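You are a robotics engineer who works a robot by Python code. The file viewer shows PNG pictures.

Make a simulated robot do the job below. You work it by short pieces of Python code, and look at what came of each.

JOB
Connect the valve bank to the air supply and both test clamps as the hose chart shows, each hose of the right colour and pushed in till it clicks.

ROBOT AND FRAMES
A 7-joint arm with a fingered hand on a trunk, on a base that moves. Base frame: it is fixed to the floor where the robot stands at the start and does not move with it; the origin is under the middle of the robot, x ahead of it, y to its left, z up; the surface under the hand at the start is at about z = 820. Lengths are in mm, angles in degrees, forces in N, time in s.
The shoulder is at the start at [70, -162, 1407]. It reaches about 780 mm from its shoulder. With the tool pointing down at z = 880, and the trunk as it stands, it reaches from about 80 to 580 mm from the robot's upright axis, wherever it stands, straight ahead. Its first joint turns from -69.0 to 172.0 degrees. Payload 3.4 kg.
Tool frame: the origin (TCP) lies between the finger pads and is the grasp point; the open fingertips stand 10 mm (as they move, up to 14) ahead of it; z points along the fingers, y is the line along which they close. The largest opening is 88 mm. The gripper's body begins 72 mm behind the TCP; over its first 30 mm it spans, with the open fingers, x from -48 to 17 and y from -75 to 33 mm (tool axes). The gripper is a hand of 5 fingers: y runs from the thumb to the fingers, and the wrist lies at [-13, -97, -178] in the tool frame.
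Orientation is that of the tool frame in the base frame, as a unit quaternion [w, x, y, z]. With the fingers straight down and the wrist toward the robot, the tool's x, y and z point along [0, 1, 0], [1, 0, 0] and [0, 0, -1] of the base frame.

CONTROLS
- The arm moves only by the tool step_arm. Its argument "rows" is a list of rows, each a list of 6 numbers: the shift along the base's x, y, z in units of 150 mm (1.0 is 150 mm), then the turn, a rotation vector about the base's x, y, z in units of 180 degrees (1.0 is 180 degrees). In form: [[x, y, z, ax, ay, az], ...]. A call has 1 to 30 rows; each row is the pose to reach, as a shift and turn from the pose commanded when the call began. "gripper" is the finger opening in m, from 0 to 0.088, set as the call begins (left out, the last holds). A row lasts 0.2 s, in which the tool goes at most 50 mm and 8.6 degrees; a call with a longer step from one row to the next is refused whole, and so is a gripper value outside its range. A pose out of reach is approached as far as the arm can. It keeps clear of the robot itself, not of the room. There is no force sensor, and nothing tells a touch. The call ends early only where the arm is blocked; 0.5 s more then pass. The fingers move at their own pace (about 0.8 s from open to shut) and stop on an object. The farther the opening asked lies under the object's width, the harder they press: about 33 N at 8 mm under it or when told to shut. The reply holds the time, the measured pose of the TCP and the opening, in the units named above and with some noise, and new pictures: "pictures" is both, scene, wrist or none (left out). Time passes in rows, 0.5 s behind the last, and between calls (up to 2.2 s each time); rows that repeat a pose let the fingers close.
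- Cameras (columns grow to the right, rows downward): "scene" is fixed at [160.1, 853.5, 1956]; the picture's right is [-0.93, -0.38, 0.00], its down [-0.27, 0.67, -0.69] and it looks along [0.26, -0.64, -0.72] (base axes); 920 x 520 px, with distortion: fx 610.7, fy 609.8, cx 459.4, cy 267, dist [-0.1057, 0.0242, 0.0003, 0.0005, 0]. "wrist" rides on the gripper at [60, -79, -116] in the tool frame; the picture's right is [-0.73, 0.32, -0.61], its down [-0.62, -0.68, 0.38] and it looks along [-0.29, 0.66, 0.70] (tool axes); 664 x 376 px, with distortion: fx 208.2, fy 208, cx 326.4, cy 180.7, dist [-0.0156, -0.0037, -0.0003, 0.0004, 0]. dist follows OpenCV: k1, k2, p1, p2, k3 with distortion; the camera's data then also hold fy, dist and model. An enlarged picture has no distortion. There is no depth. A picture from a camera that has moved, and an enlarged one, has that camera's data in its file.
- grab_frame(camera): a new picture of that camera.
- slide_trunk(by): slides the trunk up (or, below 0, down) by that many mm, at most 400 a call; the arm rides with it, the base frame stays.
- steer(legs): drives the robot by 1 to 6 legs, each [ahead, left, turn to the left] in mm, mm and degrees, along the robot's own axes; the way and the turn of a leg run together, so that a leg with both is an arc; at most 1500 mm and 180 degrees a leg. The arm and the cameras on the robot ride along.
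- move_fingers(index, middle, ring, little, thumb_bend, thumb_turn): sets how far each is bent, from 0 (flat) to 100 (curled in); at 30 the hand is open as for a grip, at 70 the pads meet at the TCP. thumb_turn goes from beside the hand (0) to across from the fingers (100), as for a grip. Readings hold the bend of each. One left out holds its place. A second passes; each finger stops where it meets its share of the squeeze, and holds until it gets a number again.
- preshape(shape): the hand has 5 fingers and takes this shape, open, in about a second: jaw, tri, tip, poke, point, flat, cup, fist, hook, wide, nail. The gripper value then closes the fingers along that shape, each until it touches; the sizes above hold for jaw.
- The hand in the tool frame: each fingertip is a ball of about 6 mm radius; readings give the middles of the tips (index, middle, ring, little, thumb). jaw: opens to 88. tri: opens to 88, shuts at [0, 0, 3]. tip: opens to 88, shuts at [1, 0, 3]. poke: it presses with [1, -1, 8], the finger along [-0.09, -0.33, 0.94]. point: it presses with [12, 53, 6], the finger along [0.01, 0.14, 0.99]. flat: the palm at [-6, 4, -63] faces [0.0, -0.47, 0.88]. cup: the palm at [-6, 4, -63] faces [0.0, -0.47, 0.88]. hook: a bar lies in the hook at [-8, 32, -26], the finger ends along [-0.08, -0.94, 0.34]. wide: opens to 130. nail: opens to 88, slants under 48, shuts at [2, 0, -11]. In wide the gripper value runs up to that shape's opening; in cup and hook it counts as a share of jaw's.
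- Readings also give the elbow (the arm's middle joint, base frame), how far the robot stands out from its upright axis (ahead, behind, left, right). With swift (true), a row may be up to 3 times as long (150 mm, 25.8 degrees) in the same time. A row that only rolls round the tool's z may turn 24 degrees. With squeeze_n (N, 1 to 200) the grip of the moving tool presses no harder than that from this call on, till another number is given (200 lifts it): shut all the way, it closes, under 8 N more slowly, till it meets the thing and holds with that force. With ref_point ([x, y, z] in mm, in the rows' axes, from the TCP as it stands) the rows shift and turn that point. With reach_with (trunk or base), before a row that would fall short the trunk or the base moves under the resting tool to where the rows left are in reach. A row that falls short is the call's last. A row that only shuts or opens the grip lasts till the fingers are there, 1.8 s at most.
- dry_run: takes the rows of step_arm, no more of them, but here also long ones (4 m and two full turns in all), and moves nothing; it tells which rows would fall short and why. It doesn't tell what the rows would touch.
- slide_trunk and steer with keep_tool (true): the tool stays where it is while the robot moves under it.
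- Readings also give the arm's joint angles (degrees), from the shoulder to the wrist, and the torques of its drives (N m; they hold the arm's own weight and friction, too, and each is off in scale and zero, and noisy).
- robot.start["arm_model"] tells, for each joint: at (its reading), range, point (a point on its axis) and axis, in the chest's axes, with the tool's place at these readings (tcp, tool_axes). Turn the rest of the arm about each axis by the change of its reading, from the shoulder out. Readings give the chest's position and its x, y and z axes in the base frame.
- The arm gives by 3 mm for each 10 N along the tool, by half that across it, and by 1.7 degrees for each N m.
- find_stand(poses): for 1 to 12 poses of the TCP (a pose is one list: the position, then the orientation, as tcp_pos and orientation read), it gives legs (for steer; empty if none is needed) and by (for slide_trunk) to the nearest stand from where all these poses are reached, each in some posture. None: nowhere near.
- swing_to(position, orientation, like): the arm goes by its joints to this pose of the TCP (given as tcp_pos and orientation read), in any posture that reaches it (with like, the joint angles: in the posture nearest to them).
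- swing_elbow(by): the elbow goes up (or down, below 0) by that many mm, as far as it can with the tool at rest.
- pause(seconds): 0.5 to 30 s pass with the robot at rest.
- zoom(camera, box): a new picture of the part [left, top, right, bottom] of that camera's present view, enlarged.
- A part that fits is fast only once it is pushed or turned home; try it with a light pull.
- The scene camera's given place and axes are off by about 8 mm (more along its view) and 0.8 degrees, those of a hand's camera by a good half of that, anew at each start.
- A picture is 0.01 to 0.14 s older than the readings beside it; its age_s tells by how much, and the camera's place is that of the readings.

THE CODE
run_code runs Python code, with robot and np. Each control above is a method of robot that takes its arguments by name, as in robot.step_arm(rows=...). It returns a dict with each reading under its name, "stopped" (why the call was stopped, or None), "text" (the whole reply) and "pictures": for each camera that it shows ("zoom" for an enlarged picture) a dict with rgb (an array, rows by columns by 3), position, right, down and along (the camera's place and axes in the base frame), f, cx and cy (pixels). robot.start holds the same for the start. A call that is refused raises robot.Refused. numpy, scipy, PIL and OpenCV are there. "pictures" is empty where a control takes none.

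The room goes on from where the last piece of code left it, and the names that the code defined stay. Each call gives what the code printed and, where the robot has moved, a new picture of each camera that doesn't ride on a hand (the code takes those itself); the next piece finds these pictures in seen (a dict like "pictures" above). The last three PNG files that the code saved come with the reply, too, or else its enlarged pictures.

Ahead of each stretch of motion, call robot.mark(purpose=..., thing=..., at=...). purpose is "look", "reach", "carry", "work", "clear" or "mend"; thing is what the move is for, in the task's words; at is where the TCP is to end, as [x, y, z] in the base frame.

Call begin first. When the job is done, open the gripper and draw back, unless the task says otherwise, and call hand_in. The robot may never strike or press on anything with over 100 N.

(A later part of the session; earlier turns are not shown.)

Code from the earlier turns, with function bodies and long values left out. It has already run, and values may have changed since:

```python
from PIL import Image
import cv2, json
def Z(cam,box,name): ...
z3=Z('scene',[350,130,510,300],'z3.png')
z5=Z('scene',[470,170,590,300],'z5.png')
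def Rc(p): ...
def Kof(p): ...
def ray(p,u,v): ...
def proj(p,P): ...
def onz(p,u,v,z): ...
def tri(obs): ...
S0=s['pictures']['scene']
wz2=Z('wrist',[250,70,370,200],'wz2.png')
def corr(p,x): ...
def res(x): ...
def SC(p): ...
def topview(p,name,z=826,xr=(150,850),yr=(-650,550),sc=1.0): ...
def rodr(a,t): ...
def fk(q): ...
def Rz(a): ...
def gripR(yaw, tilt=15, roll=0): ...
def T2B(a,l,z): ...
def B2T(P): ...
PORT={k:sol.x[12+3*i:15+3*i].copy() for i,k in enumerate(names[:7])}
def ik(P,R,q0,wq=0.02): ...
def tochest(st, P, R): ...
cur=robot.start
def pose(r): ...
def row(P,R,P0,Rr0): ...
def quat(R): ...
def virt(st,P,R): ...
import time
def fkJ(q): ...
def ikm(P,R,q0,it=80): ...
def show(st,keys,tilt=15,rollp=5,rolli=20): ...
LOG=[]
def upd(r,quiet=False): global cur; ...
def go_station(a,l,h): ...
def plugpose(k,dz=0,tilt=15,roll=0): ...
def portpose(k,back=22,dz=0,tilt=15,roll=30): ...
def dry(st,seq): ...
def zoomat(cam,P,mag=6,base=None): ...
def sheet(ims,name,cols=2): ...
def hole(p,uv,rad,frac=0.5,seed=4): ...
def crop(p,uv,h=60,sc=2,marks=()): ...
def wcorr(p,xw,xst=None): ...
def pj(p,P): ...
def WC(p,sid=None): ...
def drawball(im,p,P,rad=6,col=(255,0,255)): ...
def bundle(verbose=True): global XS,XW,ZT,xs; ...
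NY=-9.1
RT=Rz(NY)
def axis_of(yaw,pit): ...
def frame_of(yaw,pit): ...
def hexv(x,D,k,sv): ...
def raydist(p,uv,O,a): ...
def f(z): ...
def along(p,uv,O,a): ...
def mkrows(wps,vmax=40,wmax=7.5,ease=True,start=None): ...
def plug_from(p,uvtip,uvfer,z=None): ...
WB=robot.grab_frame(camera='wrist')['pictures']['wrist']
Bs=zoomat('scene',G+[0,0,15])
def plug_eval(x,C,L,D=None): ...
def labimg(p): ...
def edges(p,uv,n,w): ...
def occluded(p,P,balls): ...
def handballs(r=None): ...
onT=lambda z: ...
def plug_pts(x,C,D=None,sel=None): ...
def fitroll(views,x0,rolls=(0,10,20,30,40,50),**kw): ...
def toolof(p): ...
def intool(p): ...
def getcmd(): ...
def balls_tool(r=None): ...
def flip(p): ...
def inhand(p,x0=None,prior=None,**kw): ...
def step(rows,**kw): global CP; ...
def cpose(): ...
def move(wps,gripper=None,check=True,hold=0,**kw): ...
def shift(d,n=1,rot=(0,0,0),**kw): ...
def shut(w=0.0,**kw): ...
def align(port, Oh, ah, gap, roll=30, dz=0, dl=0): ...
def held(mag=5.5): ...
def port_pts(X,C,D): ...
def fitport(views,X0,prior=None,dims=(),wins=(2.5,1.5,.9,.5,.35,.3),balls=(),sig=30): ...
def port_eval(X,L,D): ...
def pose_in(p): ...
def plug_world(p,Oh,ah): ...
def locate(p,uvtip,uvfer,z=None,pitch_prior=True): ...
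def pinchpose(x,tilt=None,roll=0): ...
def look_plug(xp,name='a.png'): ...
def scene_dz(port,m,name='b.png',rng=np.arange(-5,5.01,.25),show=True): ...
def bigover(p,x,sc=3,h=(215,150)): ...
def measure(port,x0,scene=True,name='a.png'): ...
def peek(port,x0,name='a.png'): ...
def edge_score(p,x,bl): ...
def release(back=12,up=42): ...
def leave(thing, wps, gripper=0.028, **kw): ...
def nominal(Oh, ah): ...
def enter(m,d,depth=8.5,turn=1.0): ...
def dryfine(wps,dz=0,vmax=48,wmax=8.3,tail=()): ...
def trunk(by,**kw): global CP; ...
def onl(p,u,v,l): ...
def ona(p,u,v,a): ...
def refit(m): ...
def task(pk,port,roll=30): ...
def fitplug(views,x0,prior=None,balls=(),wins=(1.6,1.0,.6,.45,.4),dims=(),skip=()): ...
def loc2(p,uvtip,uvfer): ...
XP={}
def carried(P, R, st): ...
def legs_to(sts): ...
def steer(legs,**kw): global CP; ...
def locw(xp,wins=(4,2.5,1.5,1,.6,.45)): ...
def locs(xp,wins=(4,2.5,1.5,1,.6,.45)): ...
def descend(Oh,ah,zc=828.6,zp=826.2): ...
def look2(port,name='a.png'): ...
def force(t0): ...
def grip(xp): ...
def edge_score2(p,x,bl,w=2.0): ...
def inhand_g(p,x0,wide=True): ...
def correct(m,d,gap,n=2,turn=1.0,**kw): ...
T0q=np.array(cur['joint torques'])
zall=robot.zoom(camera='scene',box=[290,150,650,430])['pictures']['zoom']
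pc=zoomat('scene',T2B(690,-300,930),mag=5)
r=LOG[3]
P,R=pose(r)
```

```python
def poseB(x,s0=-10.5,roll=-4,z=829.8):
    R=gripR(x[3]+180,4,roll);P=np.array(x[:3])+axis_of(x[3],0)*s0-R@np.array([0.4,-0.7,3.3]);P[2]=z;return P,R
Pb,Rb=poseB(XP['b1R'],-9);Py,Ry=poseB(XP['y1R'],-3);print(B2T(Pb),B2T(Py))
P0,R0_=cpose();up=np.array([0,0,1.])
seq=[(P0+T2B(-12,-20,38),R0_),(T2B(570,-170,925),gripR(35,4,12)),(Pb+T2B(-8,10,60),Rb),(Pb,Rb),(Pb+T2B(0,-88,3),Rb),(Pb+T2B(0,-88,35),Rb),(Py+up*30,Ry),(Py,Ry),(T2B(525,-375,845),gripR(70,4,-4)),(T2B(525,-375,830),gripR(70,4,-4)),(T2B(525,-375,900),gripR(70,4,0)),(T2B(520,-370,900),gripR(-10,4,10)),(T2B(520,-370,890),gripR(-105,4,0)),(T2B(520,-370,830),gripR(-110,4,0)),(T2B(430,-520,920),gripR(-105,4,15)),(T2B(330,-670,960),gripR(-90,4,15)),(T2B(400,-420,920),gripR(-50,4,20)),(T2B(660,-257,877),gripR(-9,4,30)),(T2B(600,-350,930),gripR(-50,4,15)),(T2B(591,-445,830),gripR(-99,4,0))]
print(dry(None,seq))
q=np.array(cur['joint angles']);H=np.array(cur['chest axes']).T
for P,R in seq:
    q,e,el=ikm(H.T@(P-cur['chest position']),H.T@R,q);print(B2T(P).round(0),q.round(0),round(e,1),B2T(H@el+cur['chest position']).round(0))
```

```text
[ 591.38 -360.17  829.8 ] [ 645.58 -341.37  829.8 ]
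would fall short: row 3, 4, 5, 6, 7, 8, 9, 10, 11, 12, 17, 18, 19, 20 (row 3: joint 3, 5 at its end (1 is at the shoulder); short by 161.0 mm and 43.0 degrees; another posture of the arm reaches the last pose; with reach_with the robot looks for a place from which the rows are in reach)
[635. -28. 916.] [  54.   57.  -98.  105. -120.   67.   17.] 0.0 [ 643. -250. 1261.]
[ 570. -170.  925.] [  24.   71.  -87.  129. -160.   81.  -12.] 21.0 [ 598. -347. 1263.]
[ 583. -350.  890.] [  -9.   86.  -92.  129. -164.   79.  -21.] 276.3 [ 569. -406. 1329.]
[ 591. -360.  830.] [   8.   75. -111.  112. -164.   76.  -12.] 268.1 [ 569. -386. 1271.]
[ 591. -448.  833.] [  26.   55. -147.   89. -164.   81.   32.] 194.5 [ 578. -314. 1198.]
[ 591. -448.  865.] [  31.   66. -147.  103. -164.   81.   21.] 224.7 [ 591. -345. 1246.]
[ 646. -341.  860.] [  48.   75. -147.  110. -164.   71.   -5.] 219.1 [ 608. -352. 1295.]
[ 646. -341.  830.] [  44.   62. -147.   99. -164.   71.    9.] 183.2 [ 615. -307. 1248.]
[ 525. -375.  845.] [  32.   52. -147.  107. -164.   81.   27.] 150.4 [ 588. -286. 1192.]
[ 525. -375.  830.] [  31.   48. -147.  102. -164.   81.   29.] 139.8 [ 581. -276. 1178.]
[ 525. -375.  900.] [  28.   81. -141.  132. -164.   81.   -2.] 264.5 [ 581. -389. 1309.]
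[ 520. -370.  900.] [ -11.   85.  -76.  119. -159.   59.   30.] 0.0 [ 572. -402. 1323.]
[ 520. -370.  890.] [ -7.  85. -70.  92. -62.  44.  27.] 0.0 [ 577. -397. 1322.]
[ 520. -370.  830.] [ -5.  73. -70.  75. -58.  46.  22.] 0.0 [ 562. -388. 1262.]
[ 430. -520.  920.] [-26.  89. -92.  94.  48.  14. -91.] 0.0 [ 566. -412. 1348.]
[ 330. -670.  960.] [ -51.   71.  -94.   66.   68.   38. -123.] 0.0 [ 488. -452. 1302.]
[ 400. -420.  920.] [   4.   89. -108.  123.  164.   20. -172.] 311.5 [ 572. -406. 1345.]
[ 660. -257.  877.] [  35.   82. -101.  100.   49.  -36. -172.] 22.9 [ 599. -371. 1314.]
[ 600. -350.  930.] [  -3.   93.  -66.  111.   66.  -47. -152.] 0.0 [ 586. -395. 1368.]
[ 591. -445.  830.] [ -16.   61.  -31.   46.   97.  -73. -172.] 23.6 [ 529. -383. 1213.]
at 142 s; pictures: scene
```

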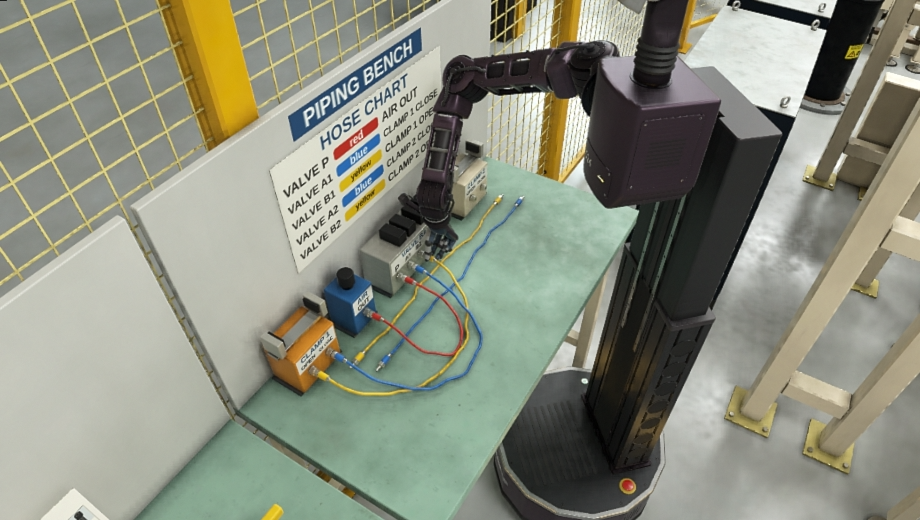

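```python
from scipy.optimize import minimize
class Rod:
    # quasi-static hose: bending, weight, table and Coulomb friction; lengths in mm, weight per mm = 1
    def __init__(s,X,EI=4e5,mu=0.7,wp=120):
        s.X=np.array(X,float);s.n=len(X);s.h=np.linalg.norm(np.diff(s.X,axis=0),axis=1).mean();s.EI=EI;s.mu=mu
        s.w=np.full(s.n,s.h);s.w[[0,1,-2,-1]]+=wp/2;s.N=s.w.copy();s.kb=np.ones(s.n-2)
    def step(s,fix):
        X0=s.X.copy();h=s.h;idx=list(fix);free=[i for i in range(s.n) if i not in [j%s.n for j in idx]]
        X=X0.copy()
        for i in idx:X[i]=fix[i]
        ks=4000.;kg=600.
        def E(z):
            X[free]=z.reshape(-1,3);d=np.diff(X,axis=0);L=np.linalg.norm(d,axis=1);G=np.zeros_like(X)
            e=.5*ks*((L-h)**2).sum();g=(ks*(L-h)/L)[:,None]*d;G[1:]+=g;G[:-1]-=g
            c=d[1:]-d[:-1];k=s.EI/h**3;e+=.5*k*(c**2).sum();G[2:]+=k*c;G[1:-1]-=2*k*c;G[:-2]+=k*c
            e+=(s.w*X[:,2]).sum();G[:,2]+=s.w
            on=(X0[:,0]>280)&(X0[:,1]>-513)&(X0[:,2]>-4);p=np.minimum(X[:,2],0)*on;e+=.5*kg*(p**2).sum();G[:,2]+=kg*p
            u=X[:,:2]-X0[:,:2];nu=np.sqrt((u**2).sum(1)+.02);e+=(s.mu*s.N*nu).sum();G[:,:2]+=(s.mu*s.N/nu)[:,None]*u
            wl=np.maximum(X[:,0]-680,0);e+=50*(wl**2).sum();G[:,0]+=100*wl
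            return e,G[free].ravel()
        r=minimize(E,X0[free].ravel(),jac=True,method='L-BFGS-B',options=dict(maxiter=250));X[free]=r.x.reshape(-1,3);s.X=X
        on=(X[:,0]>280)&(X[:,1]>-513);s.N=.5*s.N+.5*np.minimum(-kg*np.minimum(X[:,2],0)*on,s.w*4)
    def drive(s,end,path,other=None,ds=10):
        # path: (a,l,height,yaw) of the gripped plug
        i0,i1=(0,1) if end==0 else(-1,-2);d=s.X[i0]-s.X[i1];cur_=np.r_[(s.X[i0]+s.X[i1])/2,path[0][4] if len(path[0])>4 else np.degrees(np.arctan2(d[1],d[0]))]
        for p in path:
            p=np.array(p[:4],float);n=int(max(np.linalg.norm(p[:3]-cur_[:3])/ds,abs(p[3]-cur_[3])/5,1))
            for k in range(1,n+1):
                q=cur_+(p-cur_)*k/n;a=axis_of(q[3],0)*s.h/2;f={i0:q[:3]+a,i1:q[:3]-a};f.update(other or{});s.step(f)
            cur_=p
    def relax(s,other=None):
        for k in range(8): s.step(other or{})
def line(A,B,n=23): return np.linspace(A,B,n)
def plot(rods,name='a.png'):
    ims=[]
    for group in rods:
        im=np.full((330,560,3),235,np.uint8);T=lambda p:(int((360-p[1])*.5),int((800-p[0])*.5))
        cv2.rectangle(im,T((780,360)),T((280,-513)),(160,200,170),-1)
        for k in PORT: cv2.circle(im,T(B2T(PORT[k])),3,(0,0,0),-1)
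        cv2.polylines(im,[np.array([T(p) for p in((640,-5),(580,-15),(520,-10),(470,40),(440,150),(450,300))])],0,(120,120,120),1)
        for X,c in group:
            cv2.polylines(im,[np.array([T(p) for p in X])],0,c,2,cv2.LINE_AA)
            for a,b in((0,1),(-1,-2)): cv2.line(im,T(X[a]),T(X[b]),c,6)
        ims.append(im)
    sheet(ims,name,3)
YC=(220,170,0);BC=(30,90,220)
t=time.time();rb=Rod(line((593,300,0),(591,-375,0)));snap=[]
rb.drive(-1,[(585,-400,15,-90),(480,-560,50,-110),(350,-690,70,-120)]);snap.append([(rb.X.copy(),BC)])
rb.drive(-1,[(370,-560,60,-80),(400,-450,20,-55),(400,-450,0,-55)]);snap.append([(rb.X.copy(),BC)]);rb.relax();snap.append([(rb.X.copy(),BC)])
print(time.time()-t);plot(snap)
```

```text
2.6596505641937256
at 142 s; pictures: a.png
```

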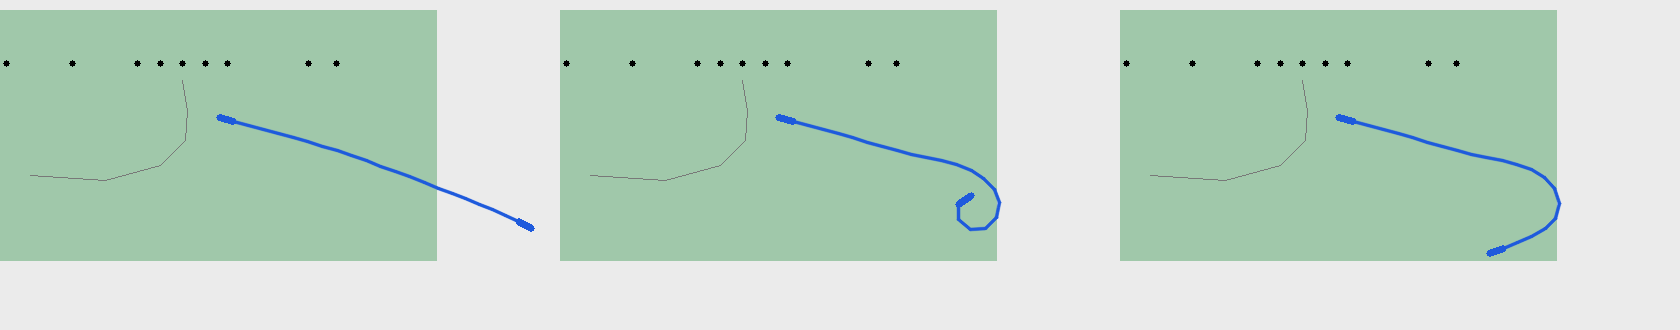

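```python
import inspect
names=[k for k,v in globals().items() if callable(v) and getattr(v,'__module__',None) in (None,'__main__',globals().get('__name__'))]
print(names)
p=robot.grab_frame(camera='scene')['pictures']['scene']
from PIL import Image
Image.fromarray(p['rgb']).resize((1840,1040),Image.LANCZOS).save('s.png')
print({k:v for k,v in cur.items() if k not in('pictures','text')})
```

```text
['Z', 'Rc', 'Kof', 'ray', 'proj', 'onz', 'tri', 'corr', 'res', 'SC', 'topview', 'rodr', 'fk', 'Rz', 'gripR', 'T2B', 'B2T', 'ik', 'tochest', 'pose', 'row', 'quat', 'virt', 'fkJ', 'ikm', 'show', 'upd', 'go_station', 'plugpose', 'portpose', 'dry', 'task', 'zoomat', 'sheet', 'hole', 'crop', 'wcorr', 'pj', 'bundle', 'WC', 'drawball', 'axis_of', 'frame_of', 'hexv', 'raydist', 'f', 'along', 'mkrows', 'move', 'plug_from', 'plug_pts', 'plug_eval', 'labimg', 'edges', 'occluded', 'handballs', 'fitplug', 'fitroll', 'onT', 'pinchpose', 'shut', 'toolof', 'intool', 'getcmd', 'balls_tool', 'flip', 'inhand', 'step', 'cpose', 'shift', 'align', 'held', 'port_pts', 'port_eval', 'fitport', 'pose_in', 'plug_world', 'measure', 'locate', 'look_plug', 'descend', 'scene_dz', 'bigover', 'inhand_g', 'correct', 'peek', 'edge_score', 'release', 'leave', 'grip', 'nominal', 'enter', 'dryfine', 'trunk', 'onl', 'ona', 'refit', 'loc2', 'carried', 'legs_to', 'steer', 'locw', 'locs', 'look2', 'force', 'edge_score2', 'poseB', 'line', 'plot']
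{'stopped': None, 'time_s': 141.5, 'tcp_pos': [642.5, -109.9, 878.2], 'orientation': [-0.256, 0.958, -0.124, 0.035], 'width': 5.7, 'shape': 'tri', 'bend': [68.0, 68.0, 100.0, 100.0, 66.0, 100.0], 'fingertips': [[7.9, 8.1, 3.1], [-10.0, 8.8, 2.4], [-21.0, -4.6, -55.0], [-31.2, -4.2, -60.0], [2.2, -10.9, 2.5]], 'joint angles': [67.5, 46.2, -121.8, 92.2, -112.0, 51.5, 18.5], 'joint torques': [6.94, 2.66, 2.05, 3.35, 0.76, 0.25, -0.09], 'elbow': [616.3, -284.7, 1275.7], "joints allow a turn about the tool's z of": [260.0, -50.0], 'trunk travel left (down, up)': [-863.0, 77.0], 'robot x, y, heading': [179.1, -142.9, 34.5], 'stands out': [468.0, 261.0, 261.0, 446.0], 'chest position': [184.2, -142.9, 1377.7], 'chest axes': [[0.8247, 0.5655, -0.0016], [-0.5655, 0.8247, 0.0023], [0.0026, -0.001, 1.0]]}
at 142 s; pictures: s.png
```

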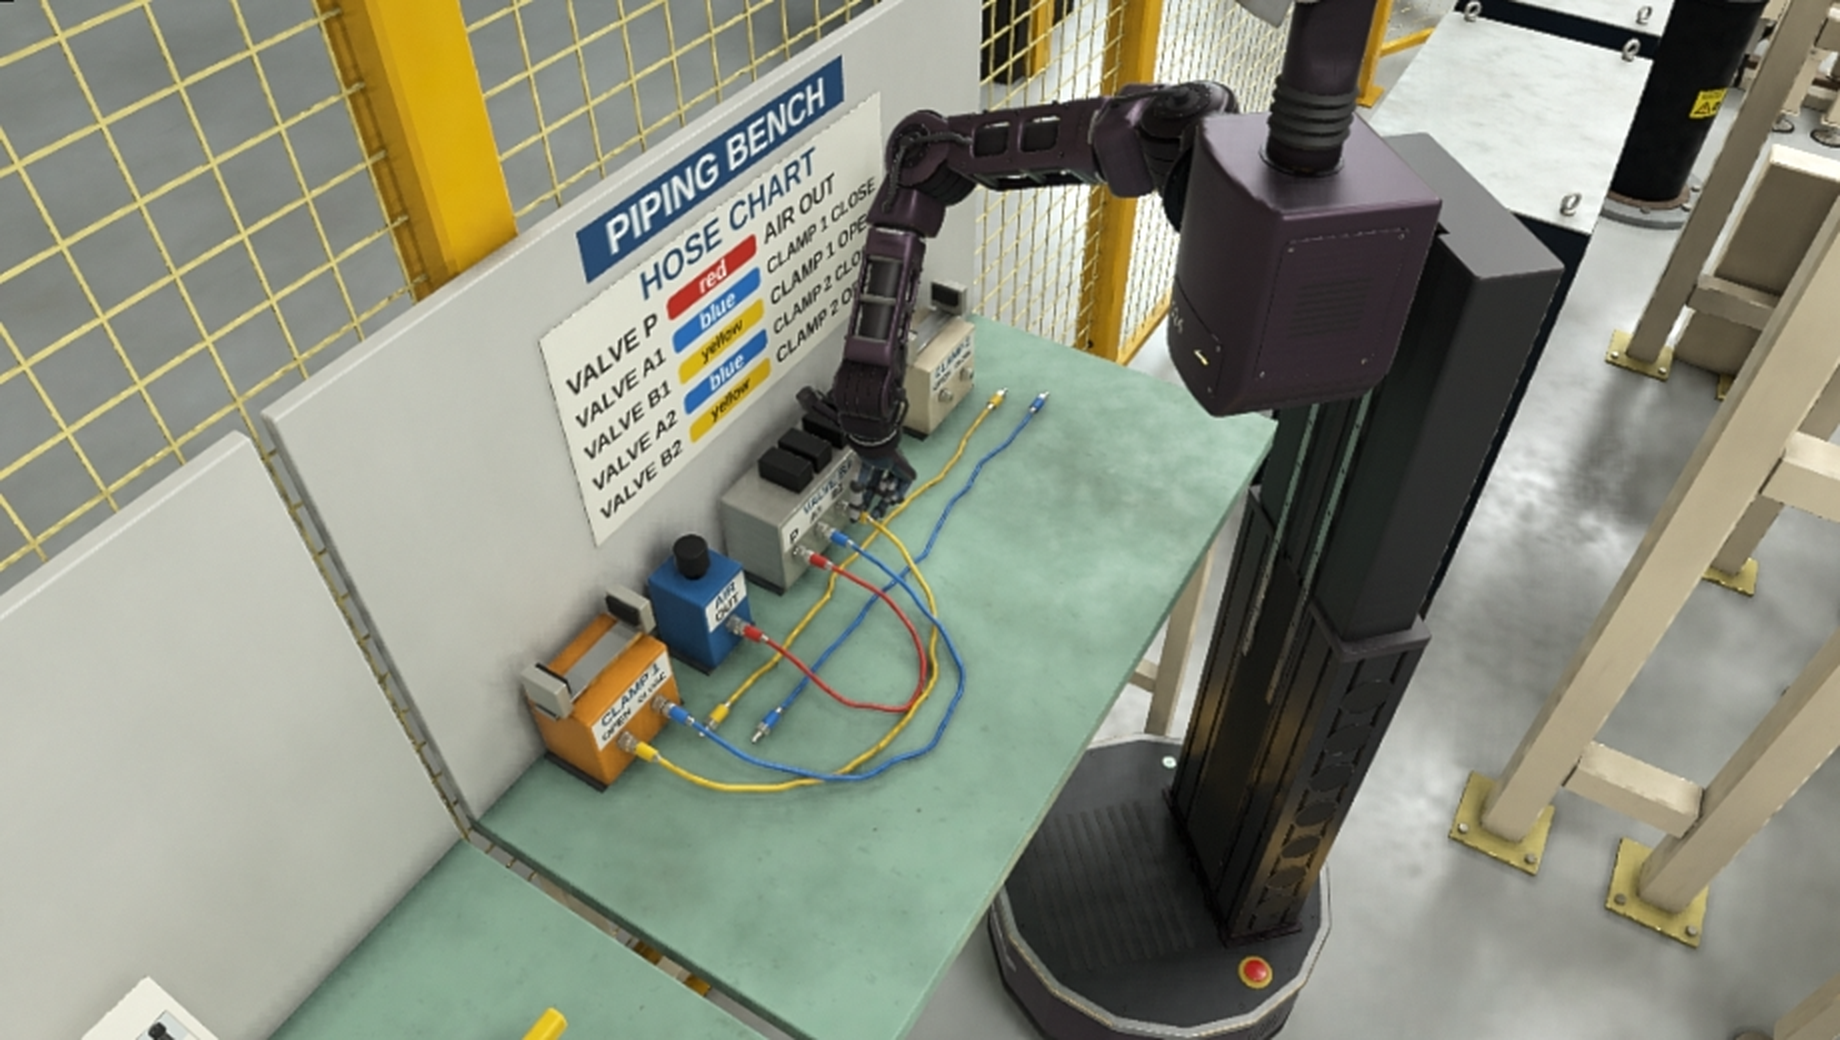

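```python
x,y,hd=cur['robot x, y, heading'];b=B2T(np.array([x,y,0]));ST=(b[0],b[1],hd-NY);print(ST)
def G(a,l,z,yaw,tilt=4,roll=0): return T2B(a,l,z),gripR(yaw+NY,tilt,roll)
for cz in (1377,1300,1220):
    for (a,l) in ((560,-90),(610,-160),(500,-120)):
        s=''
        for yaw in (30,45,55,65,75,85):
            t=dry(ST+(cz,),[G(a,l,880,yaw/2),G(a,l,850,yaw),G(a,l,829,yaw)])
            s+=' %d:%s'%(yaw,'ok' if 'every row' in t else '--')
        print(cz,(a,l),s)
ps=robot.grab_frame(camera='scene')['pictures']['scene']
def benchview(p,name,z=824,ar=(270,790),lr=(-540,420),sc=1.6):
    A,L=np.meshgrid(np.arange(ar[1],ar[0],-1/sc),np.arange(lr[1],lr[0],-1/sc),indexing='ij')
    W=np.c_[A.ravel(),L.ravel(),np.full(A.size,z)]@RT.T
    uv=proj(SC(p),W).reshape(A.shape+(2,)).astype(np.float32);im=cv2.remap(p['rgb'],uv[...,0],uv[...,1],cv2.INTER_CUBIC)
    for a in range(int(np.ceil(ar[0]/50))*50,ar[1],50):
        r=int((ar[1]-a)*sc);cv2.putText(im,str(a),(2,r+4),0,0.45,(255,255,255),1)
        for l in range(int(np.ceil(lr[0]/50))*50,lr[1],50):
            c=int((lr[1]-l)*sc);cv2.circle(im,(c,r),1,(0,0,0),-1)
    for l in range(int(np.ceil(lr[0]/100))*100,lr[1],100): cv2.putText(im,str(l),(int((lr[1]-l)*sc)-14,im.shape[0]-6),0,0.45,(255,255,255),1)
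    Image.fromarray(im).save(name);return im
pz=zoomat('scene',T2B(530,-60,830),mag=2)
benchview(pz,'a.png');Image.fromarray(zoomat('scene',T2B(640,-220,850),mag=4)['rgb']).save('b.png')
```

```text
(np.float64(199.44660059975394), np.float64(-112.77532313942724), 43.6)
1377 (560, -90)  30:ok 45:ok 55:ok 65:-- 75:-- 85:--
1377 (610, -160)  30:ok 45:ok 55:ok 65:ok 75:-- 85:--
1377 (500, -120)  30:ok 45:-- 55:-- 65:-- 75:-- 85:--
1300 (560, -90)  30:ok 45:-- 55:-- 65:-- 75:-- 85:--
1300 (610, -160)  30:ok 45:-- 55:-- 65:-- 75:-- 85:--
1300 (500, -120)  30:-- 45:-- 55:-- 65:-- 75:-- 85:--
1220 (560, -90)  30:-- 45:-- 55:-- 65:-- 75:-- 85:--
1220 (610, -160)  30:-- 45:-- 55:-- 65:-- 75:-- 85:--
1220 (500, -120)  30:-- 45:-- 55:-- 65:-- 75:-- 85:--
at 142 s; pictures: scene, a.png, b.png
```

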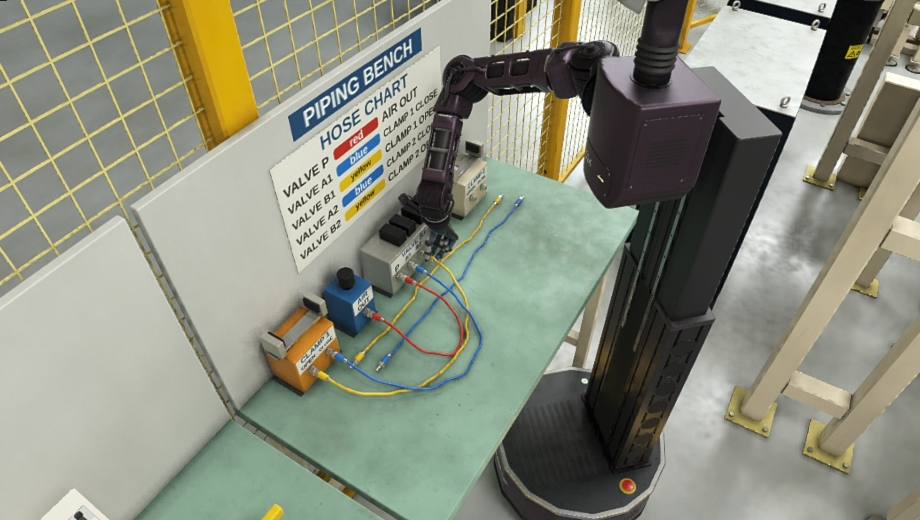

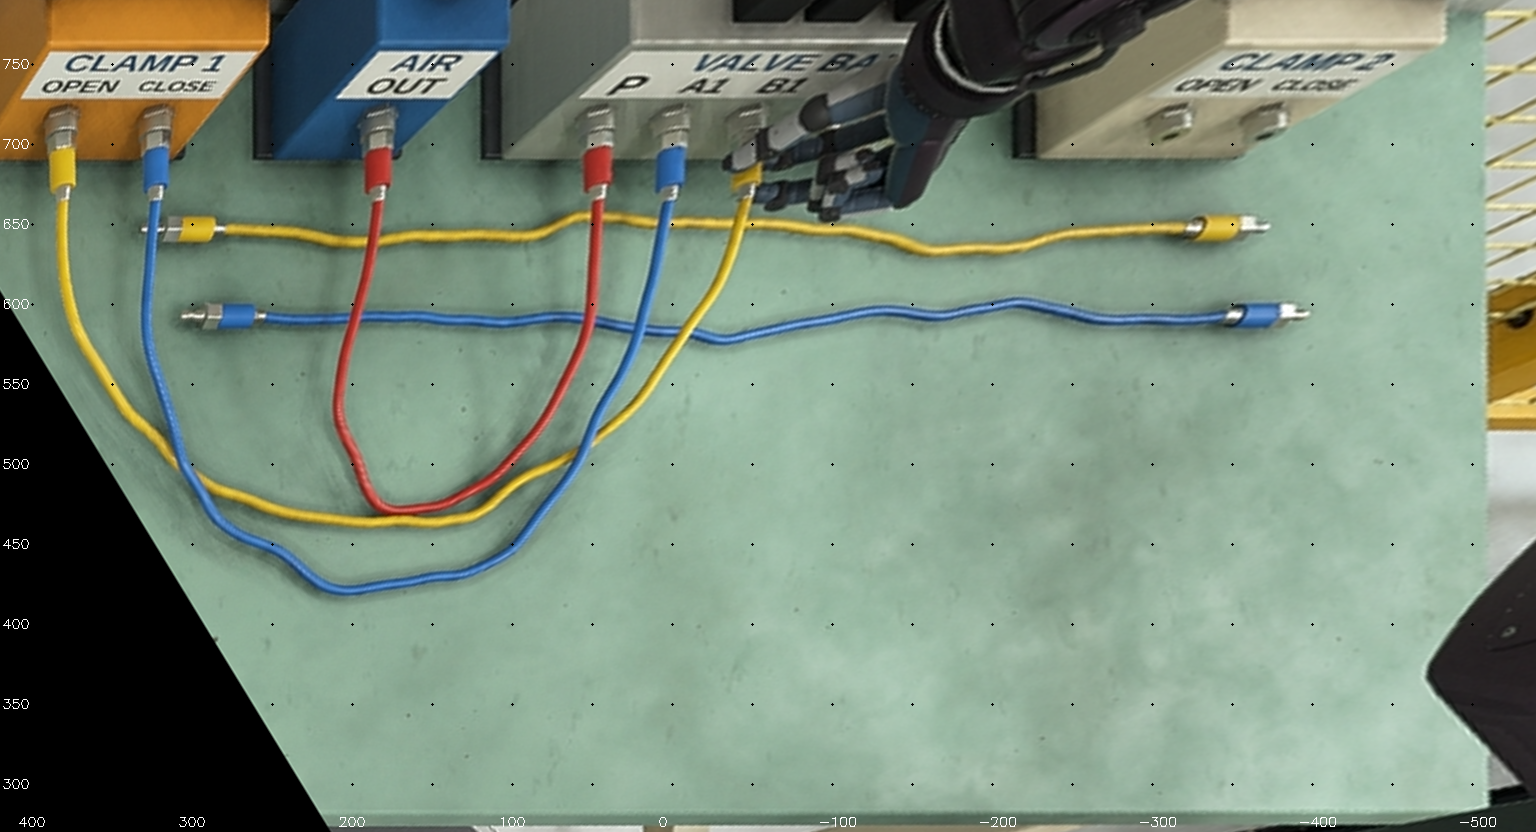

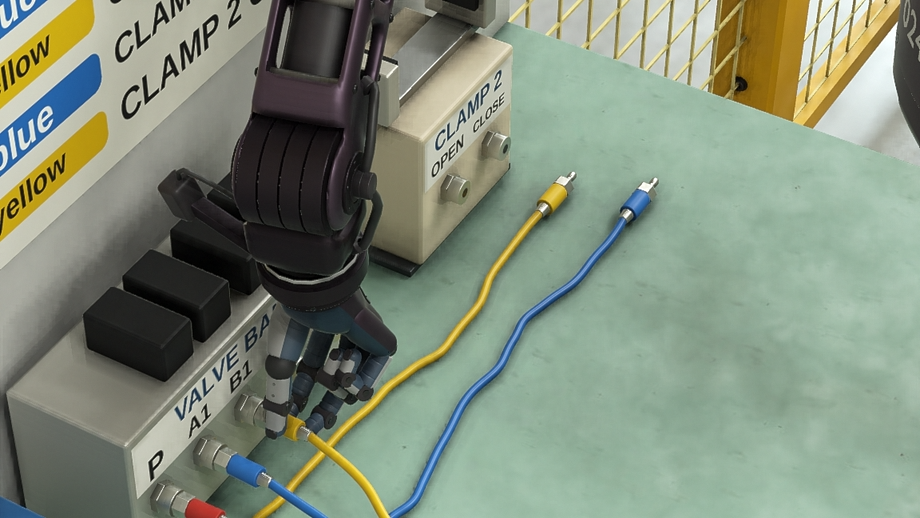

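```python
for cz in (1377,1450):
    for (a,l) in ((560,-90),(610,-160),(500,-120),(591,-360),(645,-341),(640,-190)):
        s=''
        for yaw in (30,45,55,65,75,85,90):
            t=dry(ST+(cz,),[G(a,l,880,yaw/2),G(a,l,850,yaw),G(a,l,829,yaw)])
            s+=' %d:%s'%(yaw,'ok' if 'every row' in t else '--')
        print(cz,(a,l),s)
for cz in (1377,):
    for (a,l,z) in ((480,-340,829),(520,-230,829),(450,-700,860),(450,-700,980),(350,-650,860),(350,-650,980),(400,-600,1080),(300,-600,900),(400,-750,900)):
        s=''
        for yaw in (0,-20,-45,-70,-90,-110,-130):
            t=dry(ST+(cz,),[G(560,-300,900,yaw/2),G(a,l,z,yaw)])
            s+=' %d:%s'%(yaw,'ok' if 'every row' in t else '--')
        print(cz,(a,l,z),s)
```

```text
1377 (560, -90)  30:ok 45:ok 55:ok 65:-- 75:-- 85:-- 90:--
1377 (610, -160)  30:ok 45:ok 55:ok 65:ok 75:-- 85:-- 90:--
1377 (500, -120)  30:ok 45:-- 55:-- 65:-- 75:-- 85:-- 90:--
1377 (591, -360)  30:ok 45:-- 55:-- 65:-- 75:-- 85:-- 90:--
1377 (645, -341)  30:ok 45:-- 55:-- 65:-- 75:-- 85:-- 90:--
1377 (640, -190)  30:ok 45:ok 55:ok 65:-- 75:-- 85:-- 90:--
1450 (560, -90)  30:ok 45:ok 55:ok 65:ok 75:ok 85:-- 90:--
1450 (610, -160)  30:ok 45:ok 55:ok 65:ok 75:-- 85:-- 90:--
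1450 (500, -120)  30:ok 45:ok 55:ok 65:-- 75:-- 85:-- 90:--
1450 (591, -360)  30:ok 45:-- 55:-- 65:-- 75:-- 85:-- 90:--
1450 (645, -341)  30:ok 45:-- 55:-- 65:-- 75:-- 85:-- 90:--
1450 (640, -190)  30:ok 45:ok 55:ok 65:-- 75:-- 85:-- 90:--
1377 (480, -340, 829)  0:ok -20:ok -45:ok -70:ok -90:ok -110:ok -130:ok
1377 (520, -230, 829)  0:ok -20:ok -45:ok -70:ok -90:ok -110:ok -130:ok
1377 (450, -700, 860)  0:-- -20:ok -45:ok -70:-- -90:-- -110:-- -130:--
1377 (450, -700, 980)  0:-- -20:-- -45:-- -70:ok -90:ok -110:-- -130:--
1377 (350, -650, 860)  0:-- -20:-- -45:ok -70:ok -90:ok -110:-- -130:--
1377 (350, -650, 980)  0:-- -20:-- -45:-- -70:-- -90:ok -110:ok -130:ok
1377 (400, -600, 1080)  0:-- -20:ok -45:ok -70:ok -90:ok -110:ok -130:ok
1377 (300, -600, 900)  0:-- -20:-- -45:ok -70:ok -90:ok -110:ok -130:ok
1377 (400, -750, 900)  0:-- -20:ok -45:-- -70:-- -90:-- -110:-- -130:--
at 142 s; pictures: scene
```

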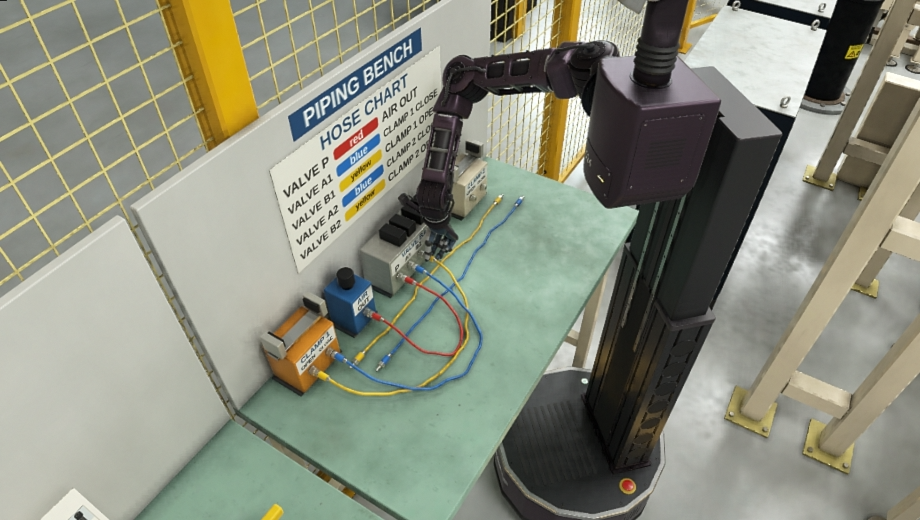

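```python
import time
from scipy.optimize import minimize
class Rod2(Rod):
    obs=()
    def step(s,fix):
        X0=s.X.copy();h=s.h;idx=list(fix);free=[i for i in range(s.n) if i not in [j%s.n for j in idx]]
        X=X0.copy()
        for i in idx:X[i]=fix[i]
        ks=4000.;kg=600.
        def E(z):
            X[free]=z.reshape(-1,3);d=np.diff(X,axis=0);L=np.linalg.norm(d,axis=1);Gd=np.zeros_like(X)
            e=.5*ks*((L-h)**2).sum();g=(ks*(L-h)/L)[:,None]*d;Gd[1:]+=g;Gd[:-1]-=g
            c=d[1:]-d[:-1];k=s.EI/h**3;e+=.5*k*(c**2).sum();Gd[2:]+=k*c;Gd[1:-1]-=2*k*c;Gd[:-2]+=k*c
            e+=(s.w*X[:,2]).sum();Gd[:,2]+=s.w
            on=(X0[:,0]>280)&(X0[:,1]>-513)&(X0[:,2]>-30);p=np.minimum(X[:,2],0)*on;e+=.5*kg*(p**2).sum();Gd[:,2]+=kg*p
            u=X[:,:2]-X0[:,:2];nu=np.sqrt((u**2).sum(1)+.02);e+=(s.mu*s.N*nu).sum();Gd[:,:2]+=(s.mu*s.N/nu)[:,None]*u
            wl=np.maximum(X[:,0]-680,0);e+=50*(wl**2).sum();Gd[:,0]+=100*wl
            for o in s.obs:
                t=np.clip(((o-X[:-1,:2])*d[:,:2]).sum(1)/(d[:,:2]**2).sum(1),0,1);v=X[:-1,:2]+t[:,None]*d[:,:2]-o;r=np.linalg.norm(v,axis=1);j=r.argmin()
                if r[j]<10:
                    pe=10-r[j];e+=.5*800*pe**2;gg=-800*pe*v[j]/r[j];Gd[j,:2]+=gg*(1-t[j]);Gd[j+1,:2]+=gg*t[j]
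            return e,Gd[free].ravel()
        r=minimize(E,X0[free].ravel(),jac=True,method='L-BFGS-B',options=dict(maxiter=250));X[free]=r.x.reshape(-1,3);s.X=X
        on=(X[:,0]>280)&(X[:,1]>-513)&(X[:,2]>-30);s.N=.5*s.N+.5*np.minimum(-kg*np.minimum(X[:,2],0)*on,s.w*4)
    def sweep(s,path,offs=((0,0),)):
        path=np.array(path,float)
        for A,B in zip(path[:-1],path[1:]):
            n=int(np.linalg.norm(B-A)/3)+1
            for k in range(1,n+1): s.obs=[A+(B-A)*k/n+o for o in offs];s.step({})
        s.obs=()
    def end(s,e):
        i0,i1=(0,1) if e==0 else(-1,-2);d=s.X[i0]-s.X[i1];return np.r_[(s.X[i0]+s.X[i1])/2,np.degrees(np.arctan2(d[1],d[0]))].round()
t0=time.time();gs=[]
for EI in (3e5,1.5e6):
  for path in ([(606,-315),(540,-310),(470,-290)],[(606,-280),(540,-280),(450,-270)],[(606,-240),(540,-245),(440,-245)]):
    r=Rod2(line((593,290,0),(591,-373,0)),EI=EI);r.sweep(path);X1=r.X.copy();r.relax()
    print(EI,path[0],r.end(0),r.end(1));gs.append([(X1,(150,150,255)),(r.X.copy(),(0,0,255))])
plot(gs);print(time.time()-t0)
```

```text
300000.0 (606, -315) [593. 274.  -0.  90.] [ 448. -299.   -0. -136.]
300000.0 (606, -280) [593. 273.  -0.  90.] [ 426. -299.   -0. -114.]
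300000.0 (606, -240) [593. 272.  -0.  90.] [ 448. -304.   -0.  -64.]
1500000.0 (606, -315) [593. 275.  -0.  90.] [ 442. -306.   -0. -136.]
1500000.0 (606, -280) [593. 274.  -0.  90.] [ 416. -300.   -0. -131.]
1500000.0 (606, -240) [593. 273.  -0.  91.] [ 405. -308.   -0. -114.]
14.912283420562744
at 142 s; pictures: a.png
```

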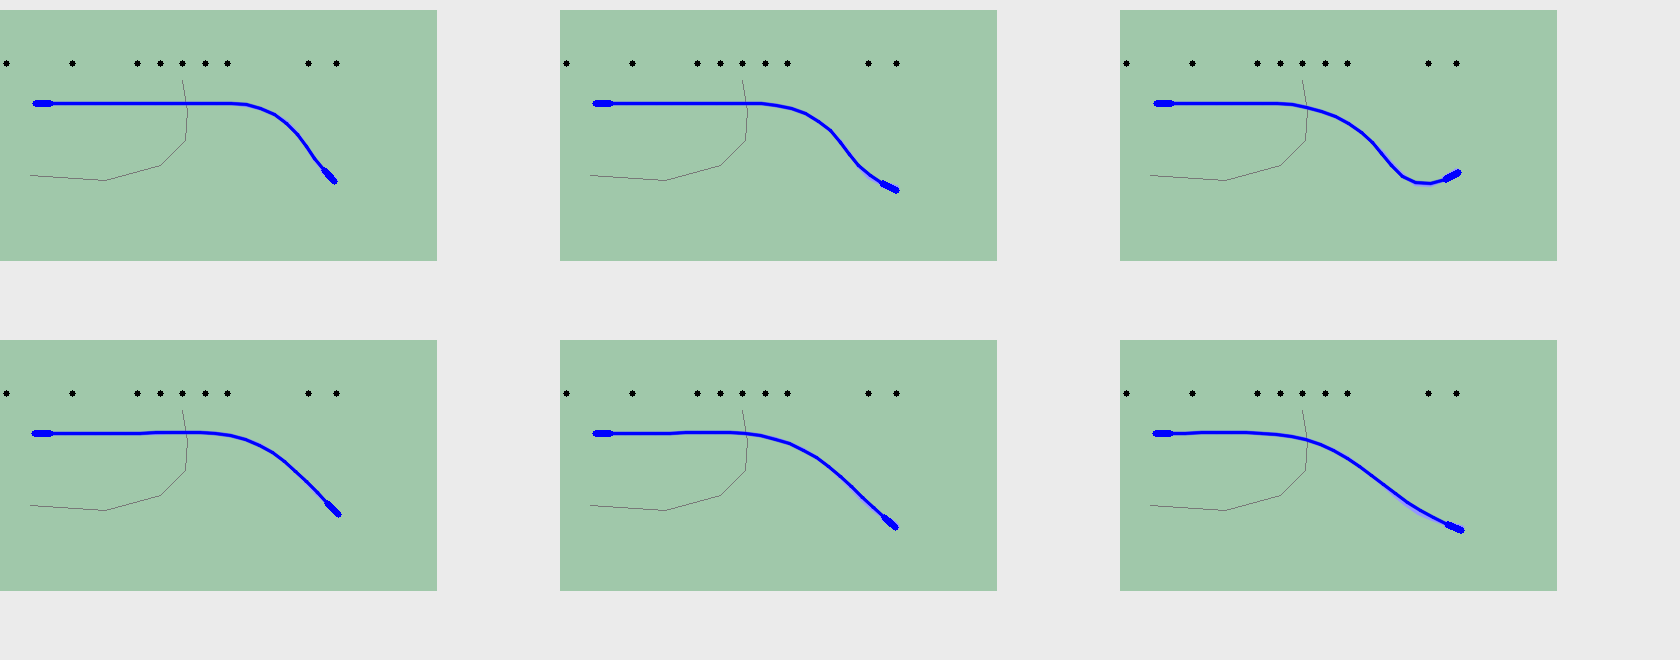

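```python
t0=time.time();gs=[];R0s={}
for EI in (3e5,1.2e6):
    r=Rod2(line((593,290,0),(591,-373,0)),EI=EI);r.sweep([(618,-272),(560,-272),(500,-268)],offs=((0,20),(-9,-20)));r.relax();R0s[EI]=(r.X.copy(),r.N.copy());print(EI,r.end(0),r.end(1))
def trial(EI,path,X=None):
    X0,N0=R0s[EI] if X is None else X
    r=Rod2(X0,EI=EI);r.h=663/22;r.N=N0.copy();g=[(r.X.copy(),(210,210,210))];s=''
    for i,p in enumerate(path):
        r.drive(1,[p+(r.end(1)[3],)]);v=200-200*i//(len(path)-1);g.append((r.X.copy(),(v,v,255)));s+=str(r.end(0)[[0,1,3]])
    print(EI,s);return g,r
for EI in (3e5,1.2e6):
  for path in ([(470,-480,50,-80),(400,-690,90,-80),(440,-560,80,-30),(540,-400,60,0),(635,-313,50,0)],
               [(450,-480,50,-80),(330,-650,90,-70),(370,-520,70,-30),(500,-380,60,0),(635,-313,50,0)],
               [(470,-480,100,-80),(400,-620,260,-80),(370,-480,160,-40),(480,-360,80,0),(635,-313,50,0)]):
    g,r=trial(EI,path);gs.append(g)
plot(gs);print(time.time()-t0)
```

```text
300000.0 [593. 274.  -0.  90.] [ 489. -327.   -0.  -75.]
1200000.0 [593. 275.  -0.  90.] [ 478. -335.   -0.  -98.]
300000.0 [580. 136.  80.][534. -90.  77.][534. -90.  77.][534. -90.  77.][534. -91.  77.]
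300000.0 [579. 133.  79.][527. -71.  72.][527. -71.  72.][527. -71.  72.][527. -71.  72.]
300000.0 [578. 122.  80.][ 528. -108.   75.][ 528. -108.   75.][ 528. -108.   75.][ 527. -109.   75.]
1200000.0 [580. 137.  79.][532. -88.  76.][532. -86.  76.][533. -84.  79.][538. -84.  63.]
1200000.0 [579. 133.  78.][525. -70.  70.][525. -69.  70.][526. -66.  75.][533. -68.  50.]
1200000.0 [578. 124.  79.][530. -98.  75.][530. -98.  75.][531. -97.  75.][531. -98.  73.]
25.51004409790039
at 142 s; pictures: a.png
```

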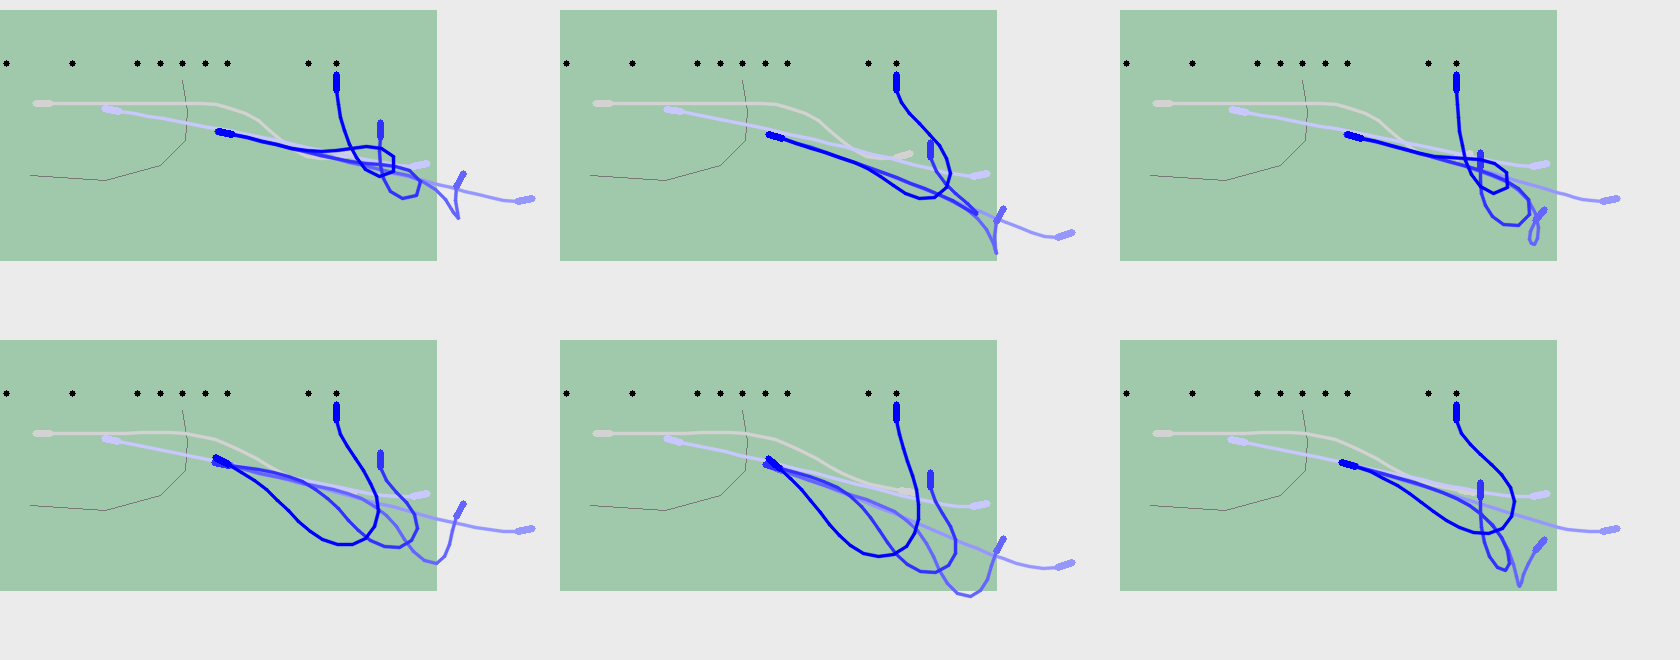

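```python
Rs_=gripR(NY+5,4,0)
wps=[(T2B(620,-130,915),gripR(NY+2,4,18)),(T2B(617,-255,880),Rs_),(T2B(618,-272,848),Rs_,22),(T2B(618,-272,830.8),Rs_,9)]
print(dryfine(wps+[(T2B(505,-268,830.5),Rs_)]))
if leave('yellow hose in VALVE B1',wps):
    robot.mark(purpose='reach',thing='blue hose for VALVE A2 and CLAMP 2 CLOSE',at=[float(c) for c in wps[-1][0]])
    r=move(wps)
    P,R=pose(cur);F=np.array(cur['fingertips'])[[0,1,4]];print(B2T(P),[B2T(P+R@f_) for f_ in F],cur['joint torques'])
    pw=robot.grab_frame(camera='wrist')['pictures']['wrist'];ps=zoomat('scene',T2B(618,-272,840),mag=5)
    sheet([cv2.resize(pw['rgb'],None,fx=1.4,fy=1.4,interpolation=cv2.INTER_CUBIC),ps],'a.png',2)
```

```text
every row is in reach /17
t 142.8 stop None tcpT [634.91 -28.54 914.4 ] w 28.8 q [  71.   53. -122.  104. -115.   56.   23.] base [178.7, -142.9, 34.5] chestz 1376.7
t 145.4 stop None tcpT [ 616.92 -272.86  830.5 ] w 28.8 q [  50.   58. -128.   94. -131.   65.   18.] base [178.8, -142.9, 34.5] chestz 1376.3
  rows 11 err [-1.08 -0.86 -0.3 ] [-0.31  0.23  0.08]
[ 616.92 -272.86  830.5 ] [array([ 625.55, -291.28,  828.36]), array([ 611.44, -293.45,  827.02]), array([ 614.92, -252.17,  828.27])] [4.61, 5.83, 0.68, 1.66, 0.03, 0.42, -0.06]
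at 145 s; pictures: scene, a.png
```

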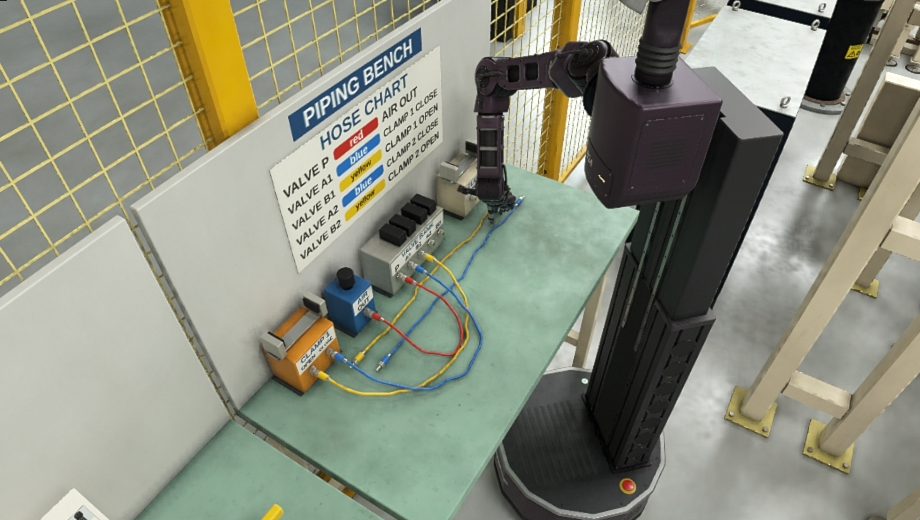

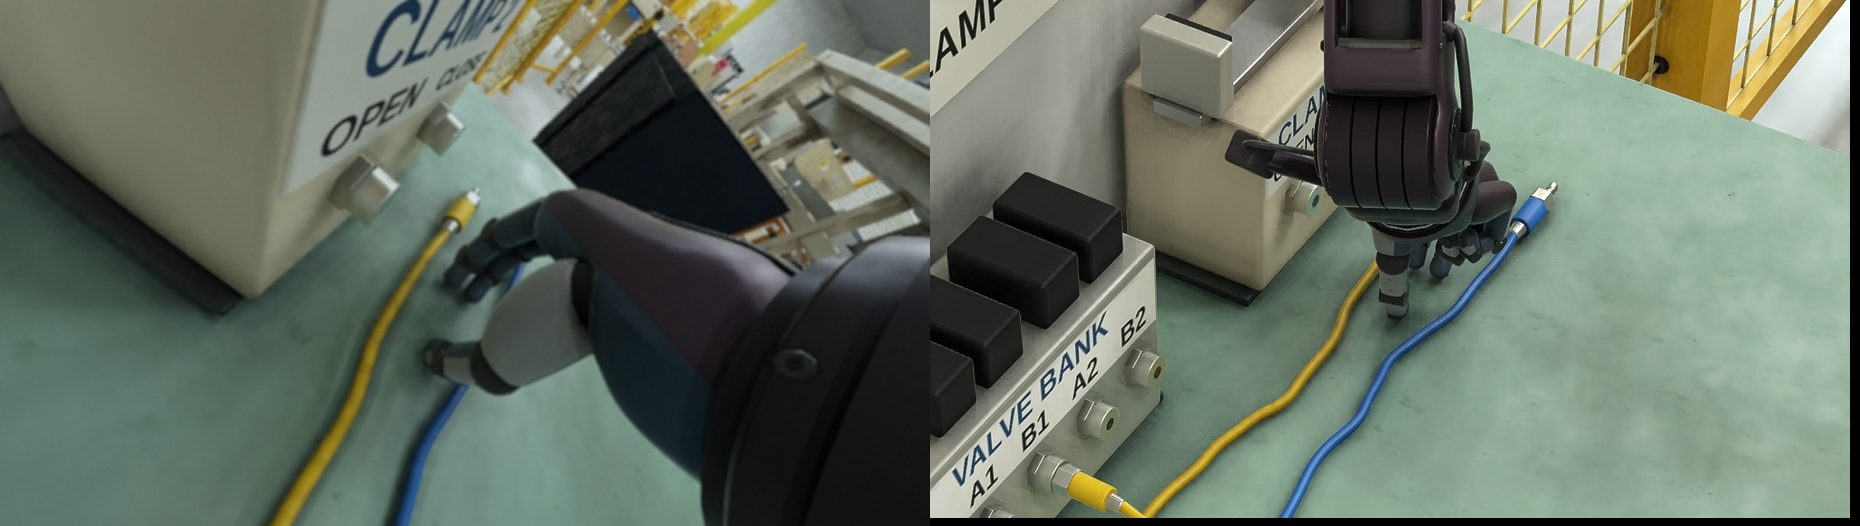

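```python
Pe=T2B(508,-268,830.2)
robot.mark(purpose='work',thing='blue hose: draw its right end clear of clamp 2',at=[float(c) for c in Pe])
r=move([(T2B(596,-272,830.2),Rs_,14),(Pe,Rs_,22)])
P,R=pose(cur);print(B2T(P),cur['joint torques'])
pw=robot.grab_frame(camera='wrist')['pictures']['wrist'];ps=zoomat('scene',T2B(510,-290,840),mag=4)
sheet([cv2.resize(pw['rgb'],None,fx=1.4,fy=1.4,interpolation=cv2.INTER_CUBIC),ps],'a.png',2)
benchview(zoomat('scene',T2B(530,-60,830),mag=2),'b.png');
```

```text
t 147.3 stop None tcpT [ 507.93 -268.34  831.7 ] w 28.3 q [  40.   53. -127.  107. -142.   75.   39.] base [178.8, -142.9, 34.5] chestz 1376.2
  rows 7 err [-0.07 -0.34  1.5 ] [ 0.02 -0.24 -0.03]
[ 507.93 -268.34  831.7 ] [2.45, 4.97, -0.1, 3.34, 0.25, 0.25, -0.09]
at 148 s; pictures: scene, a.png, b.png
```

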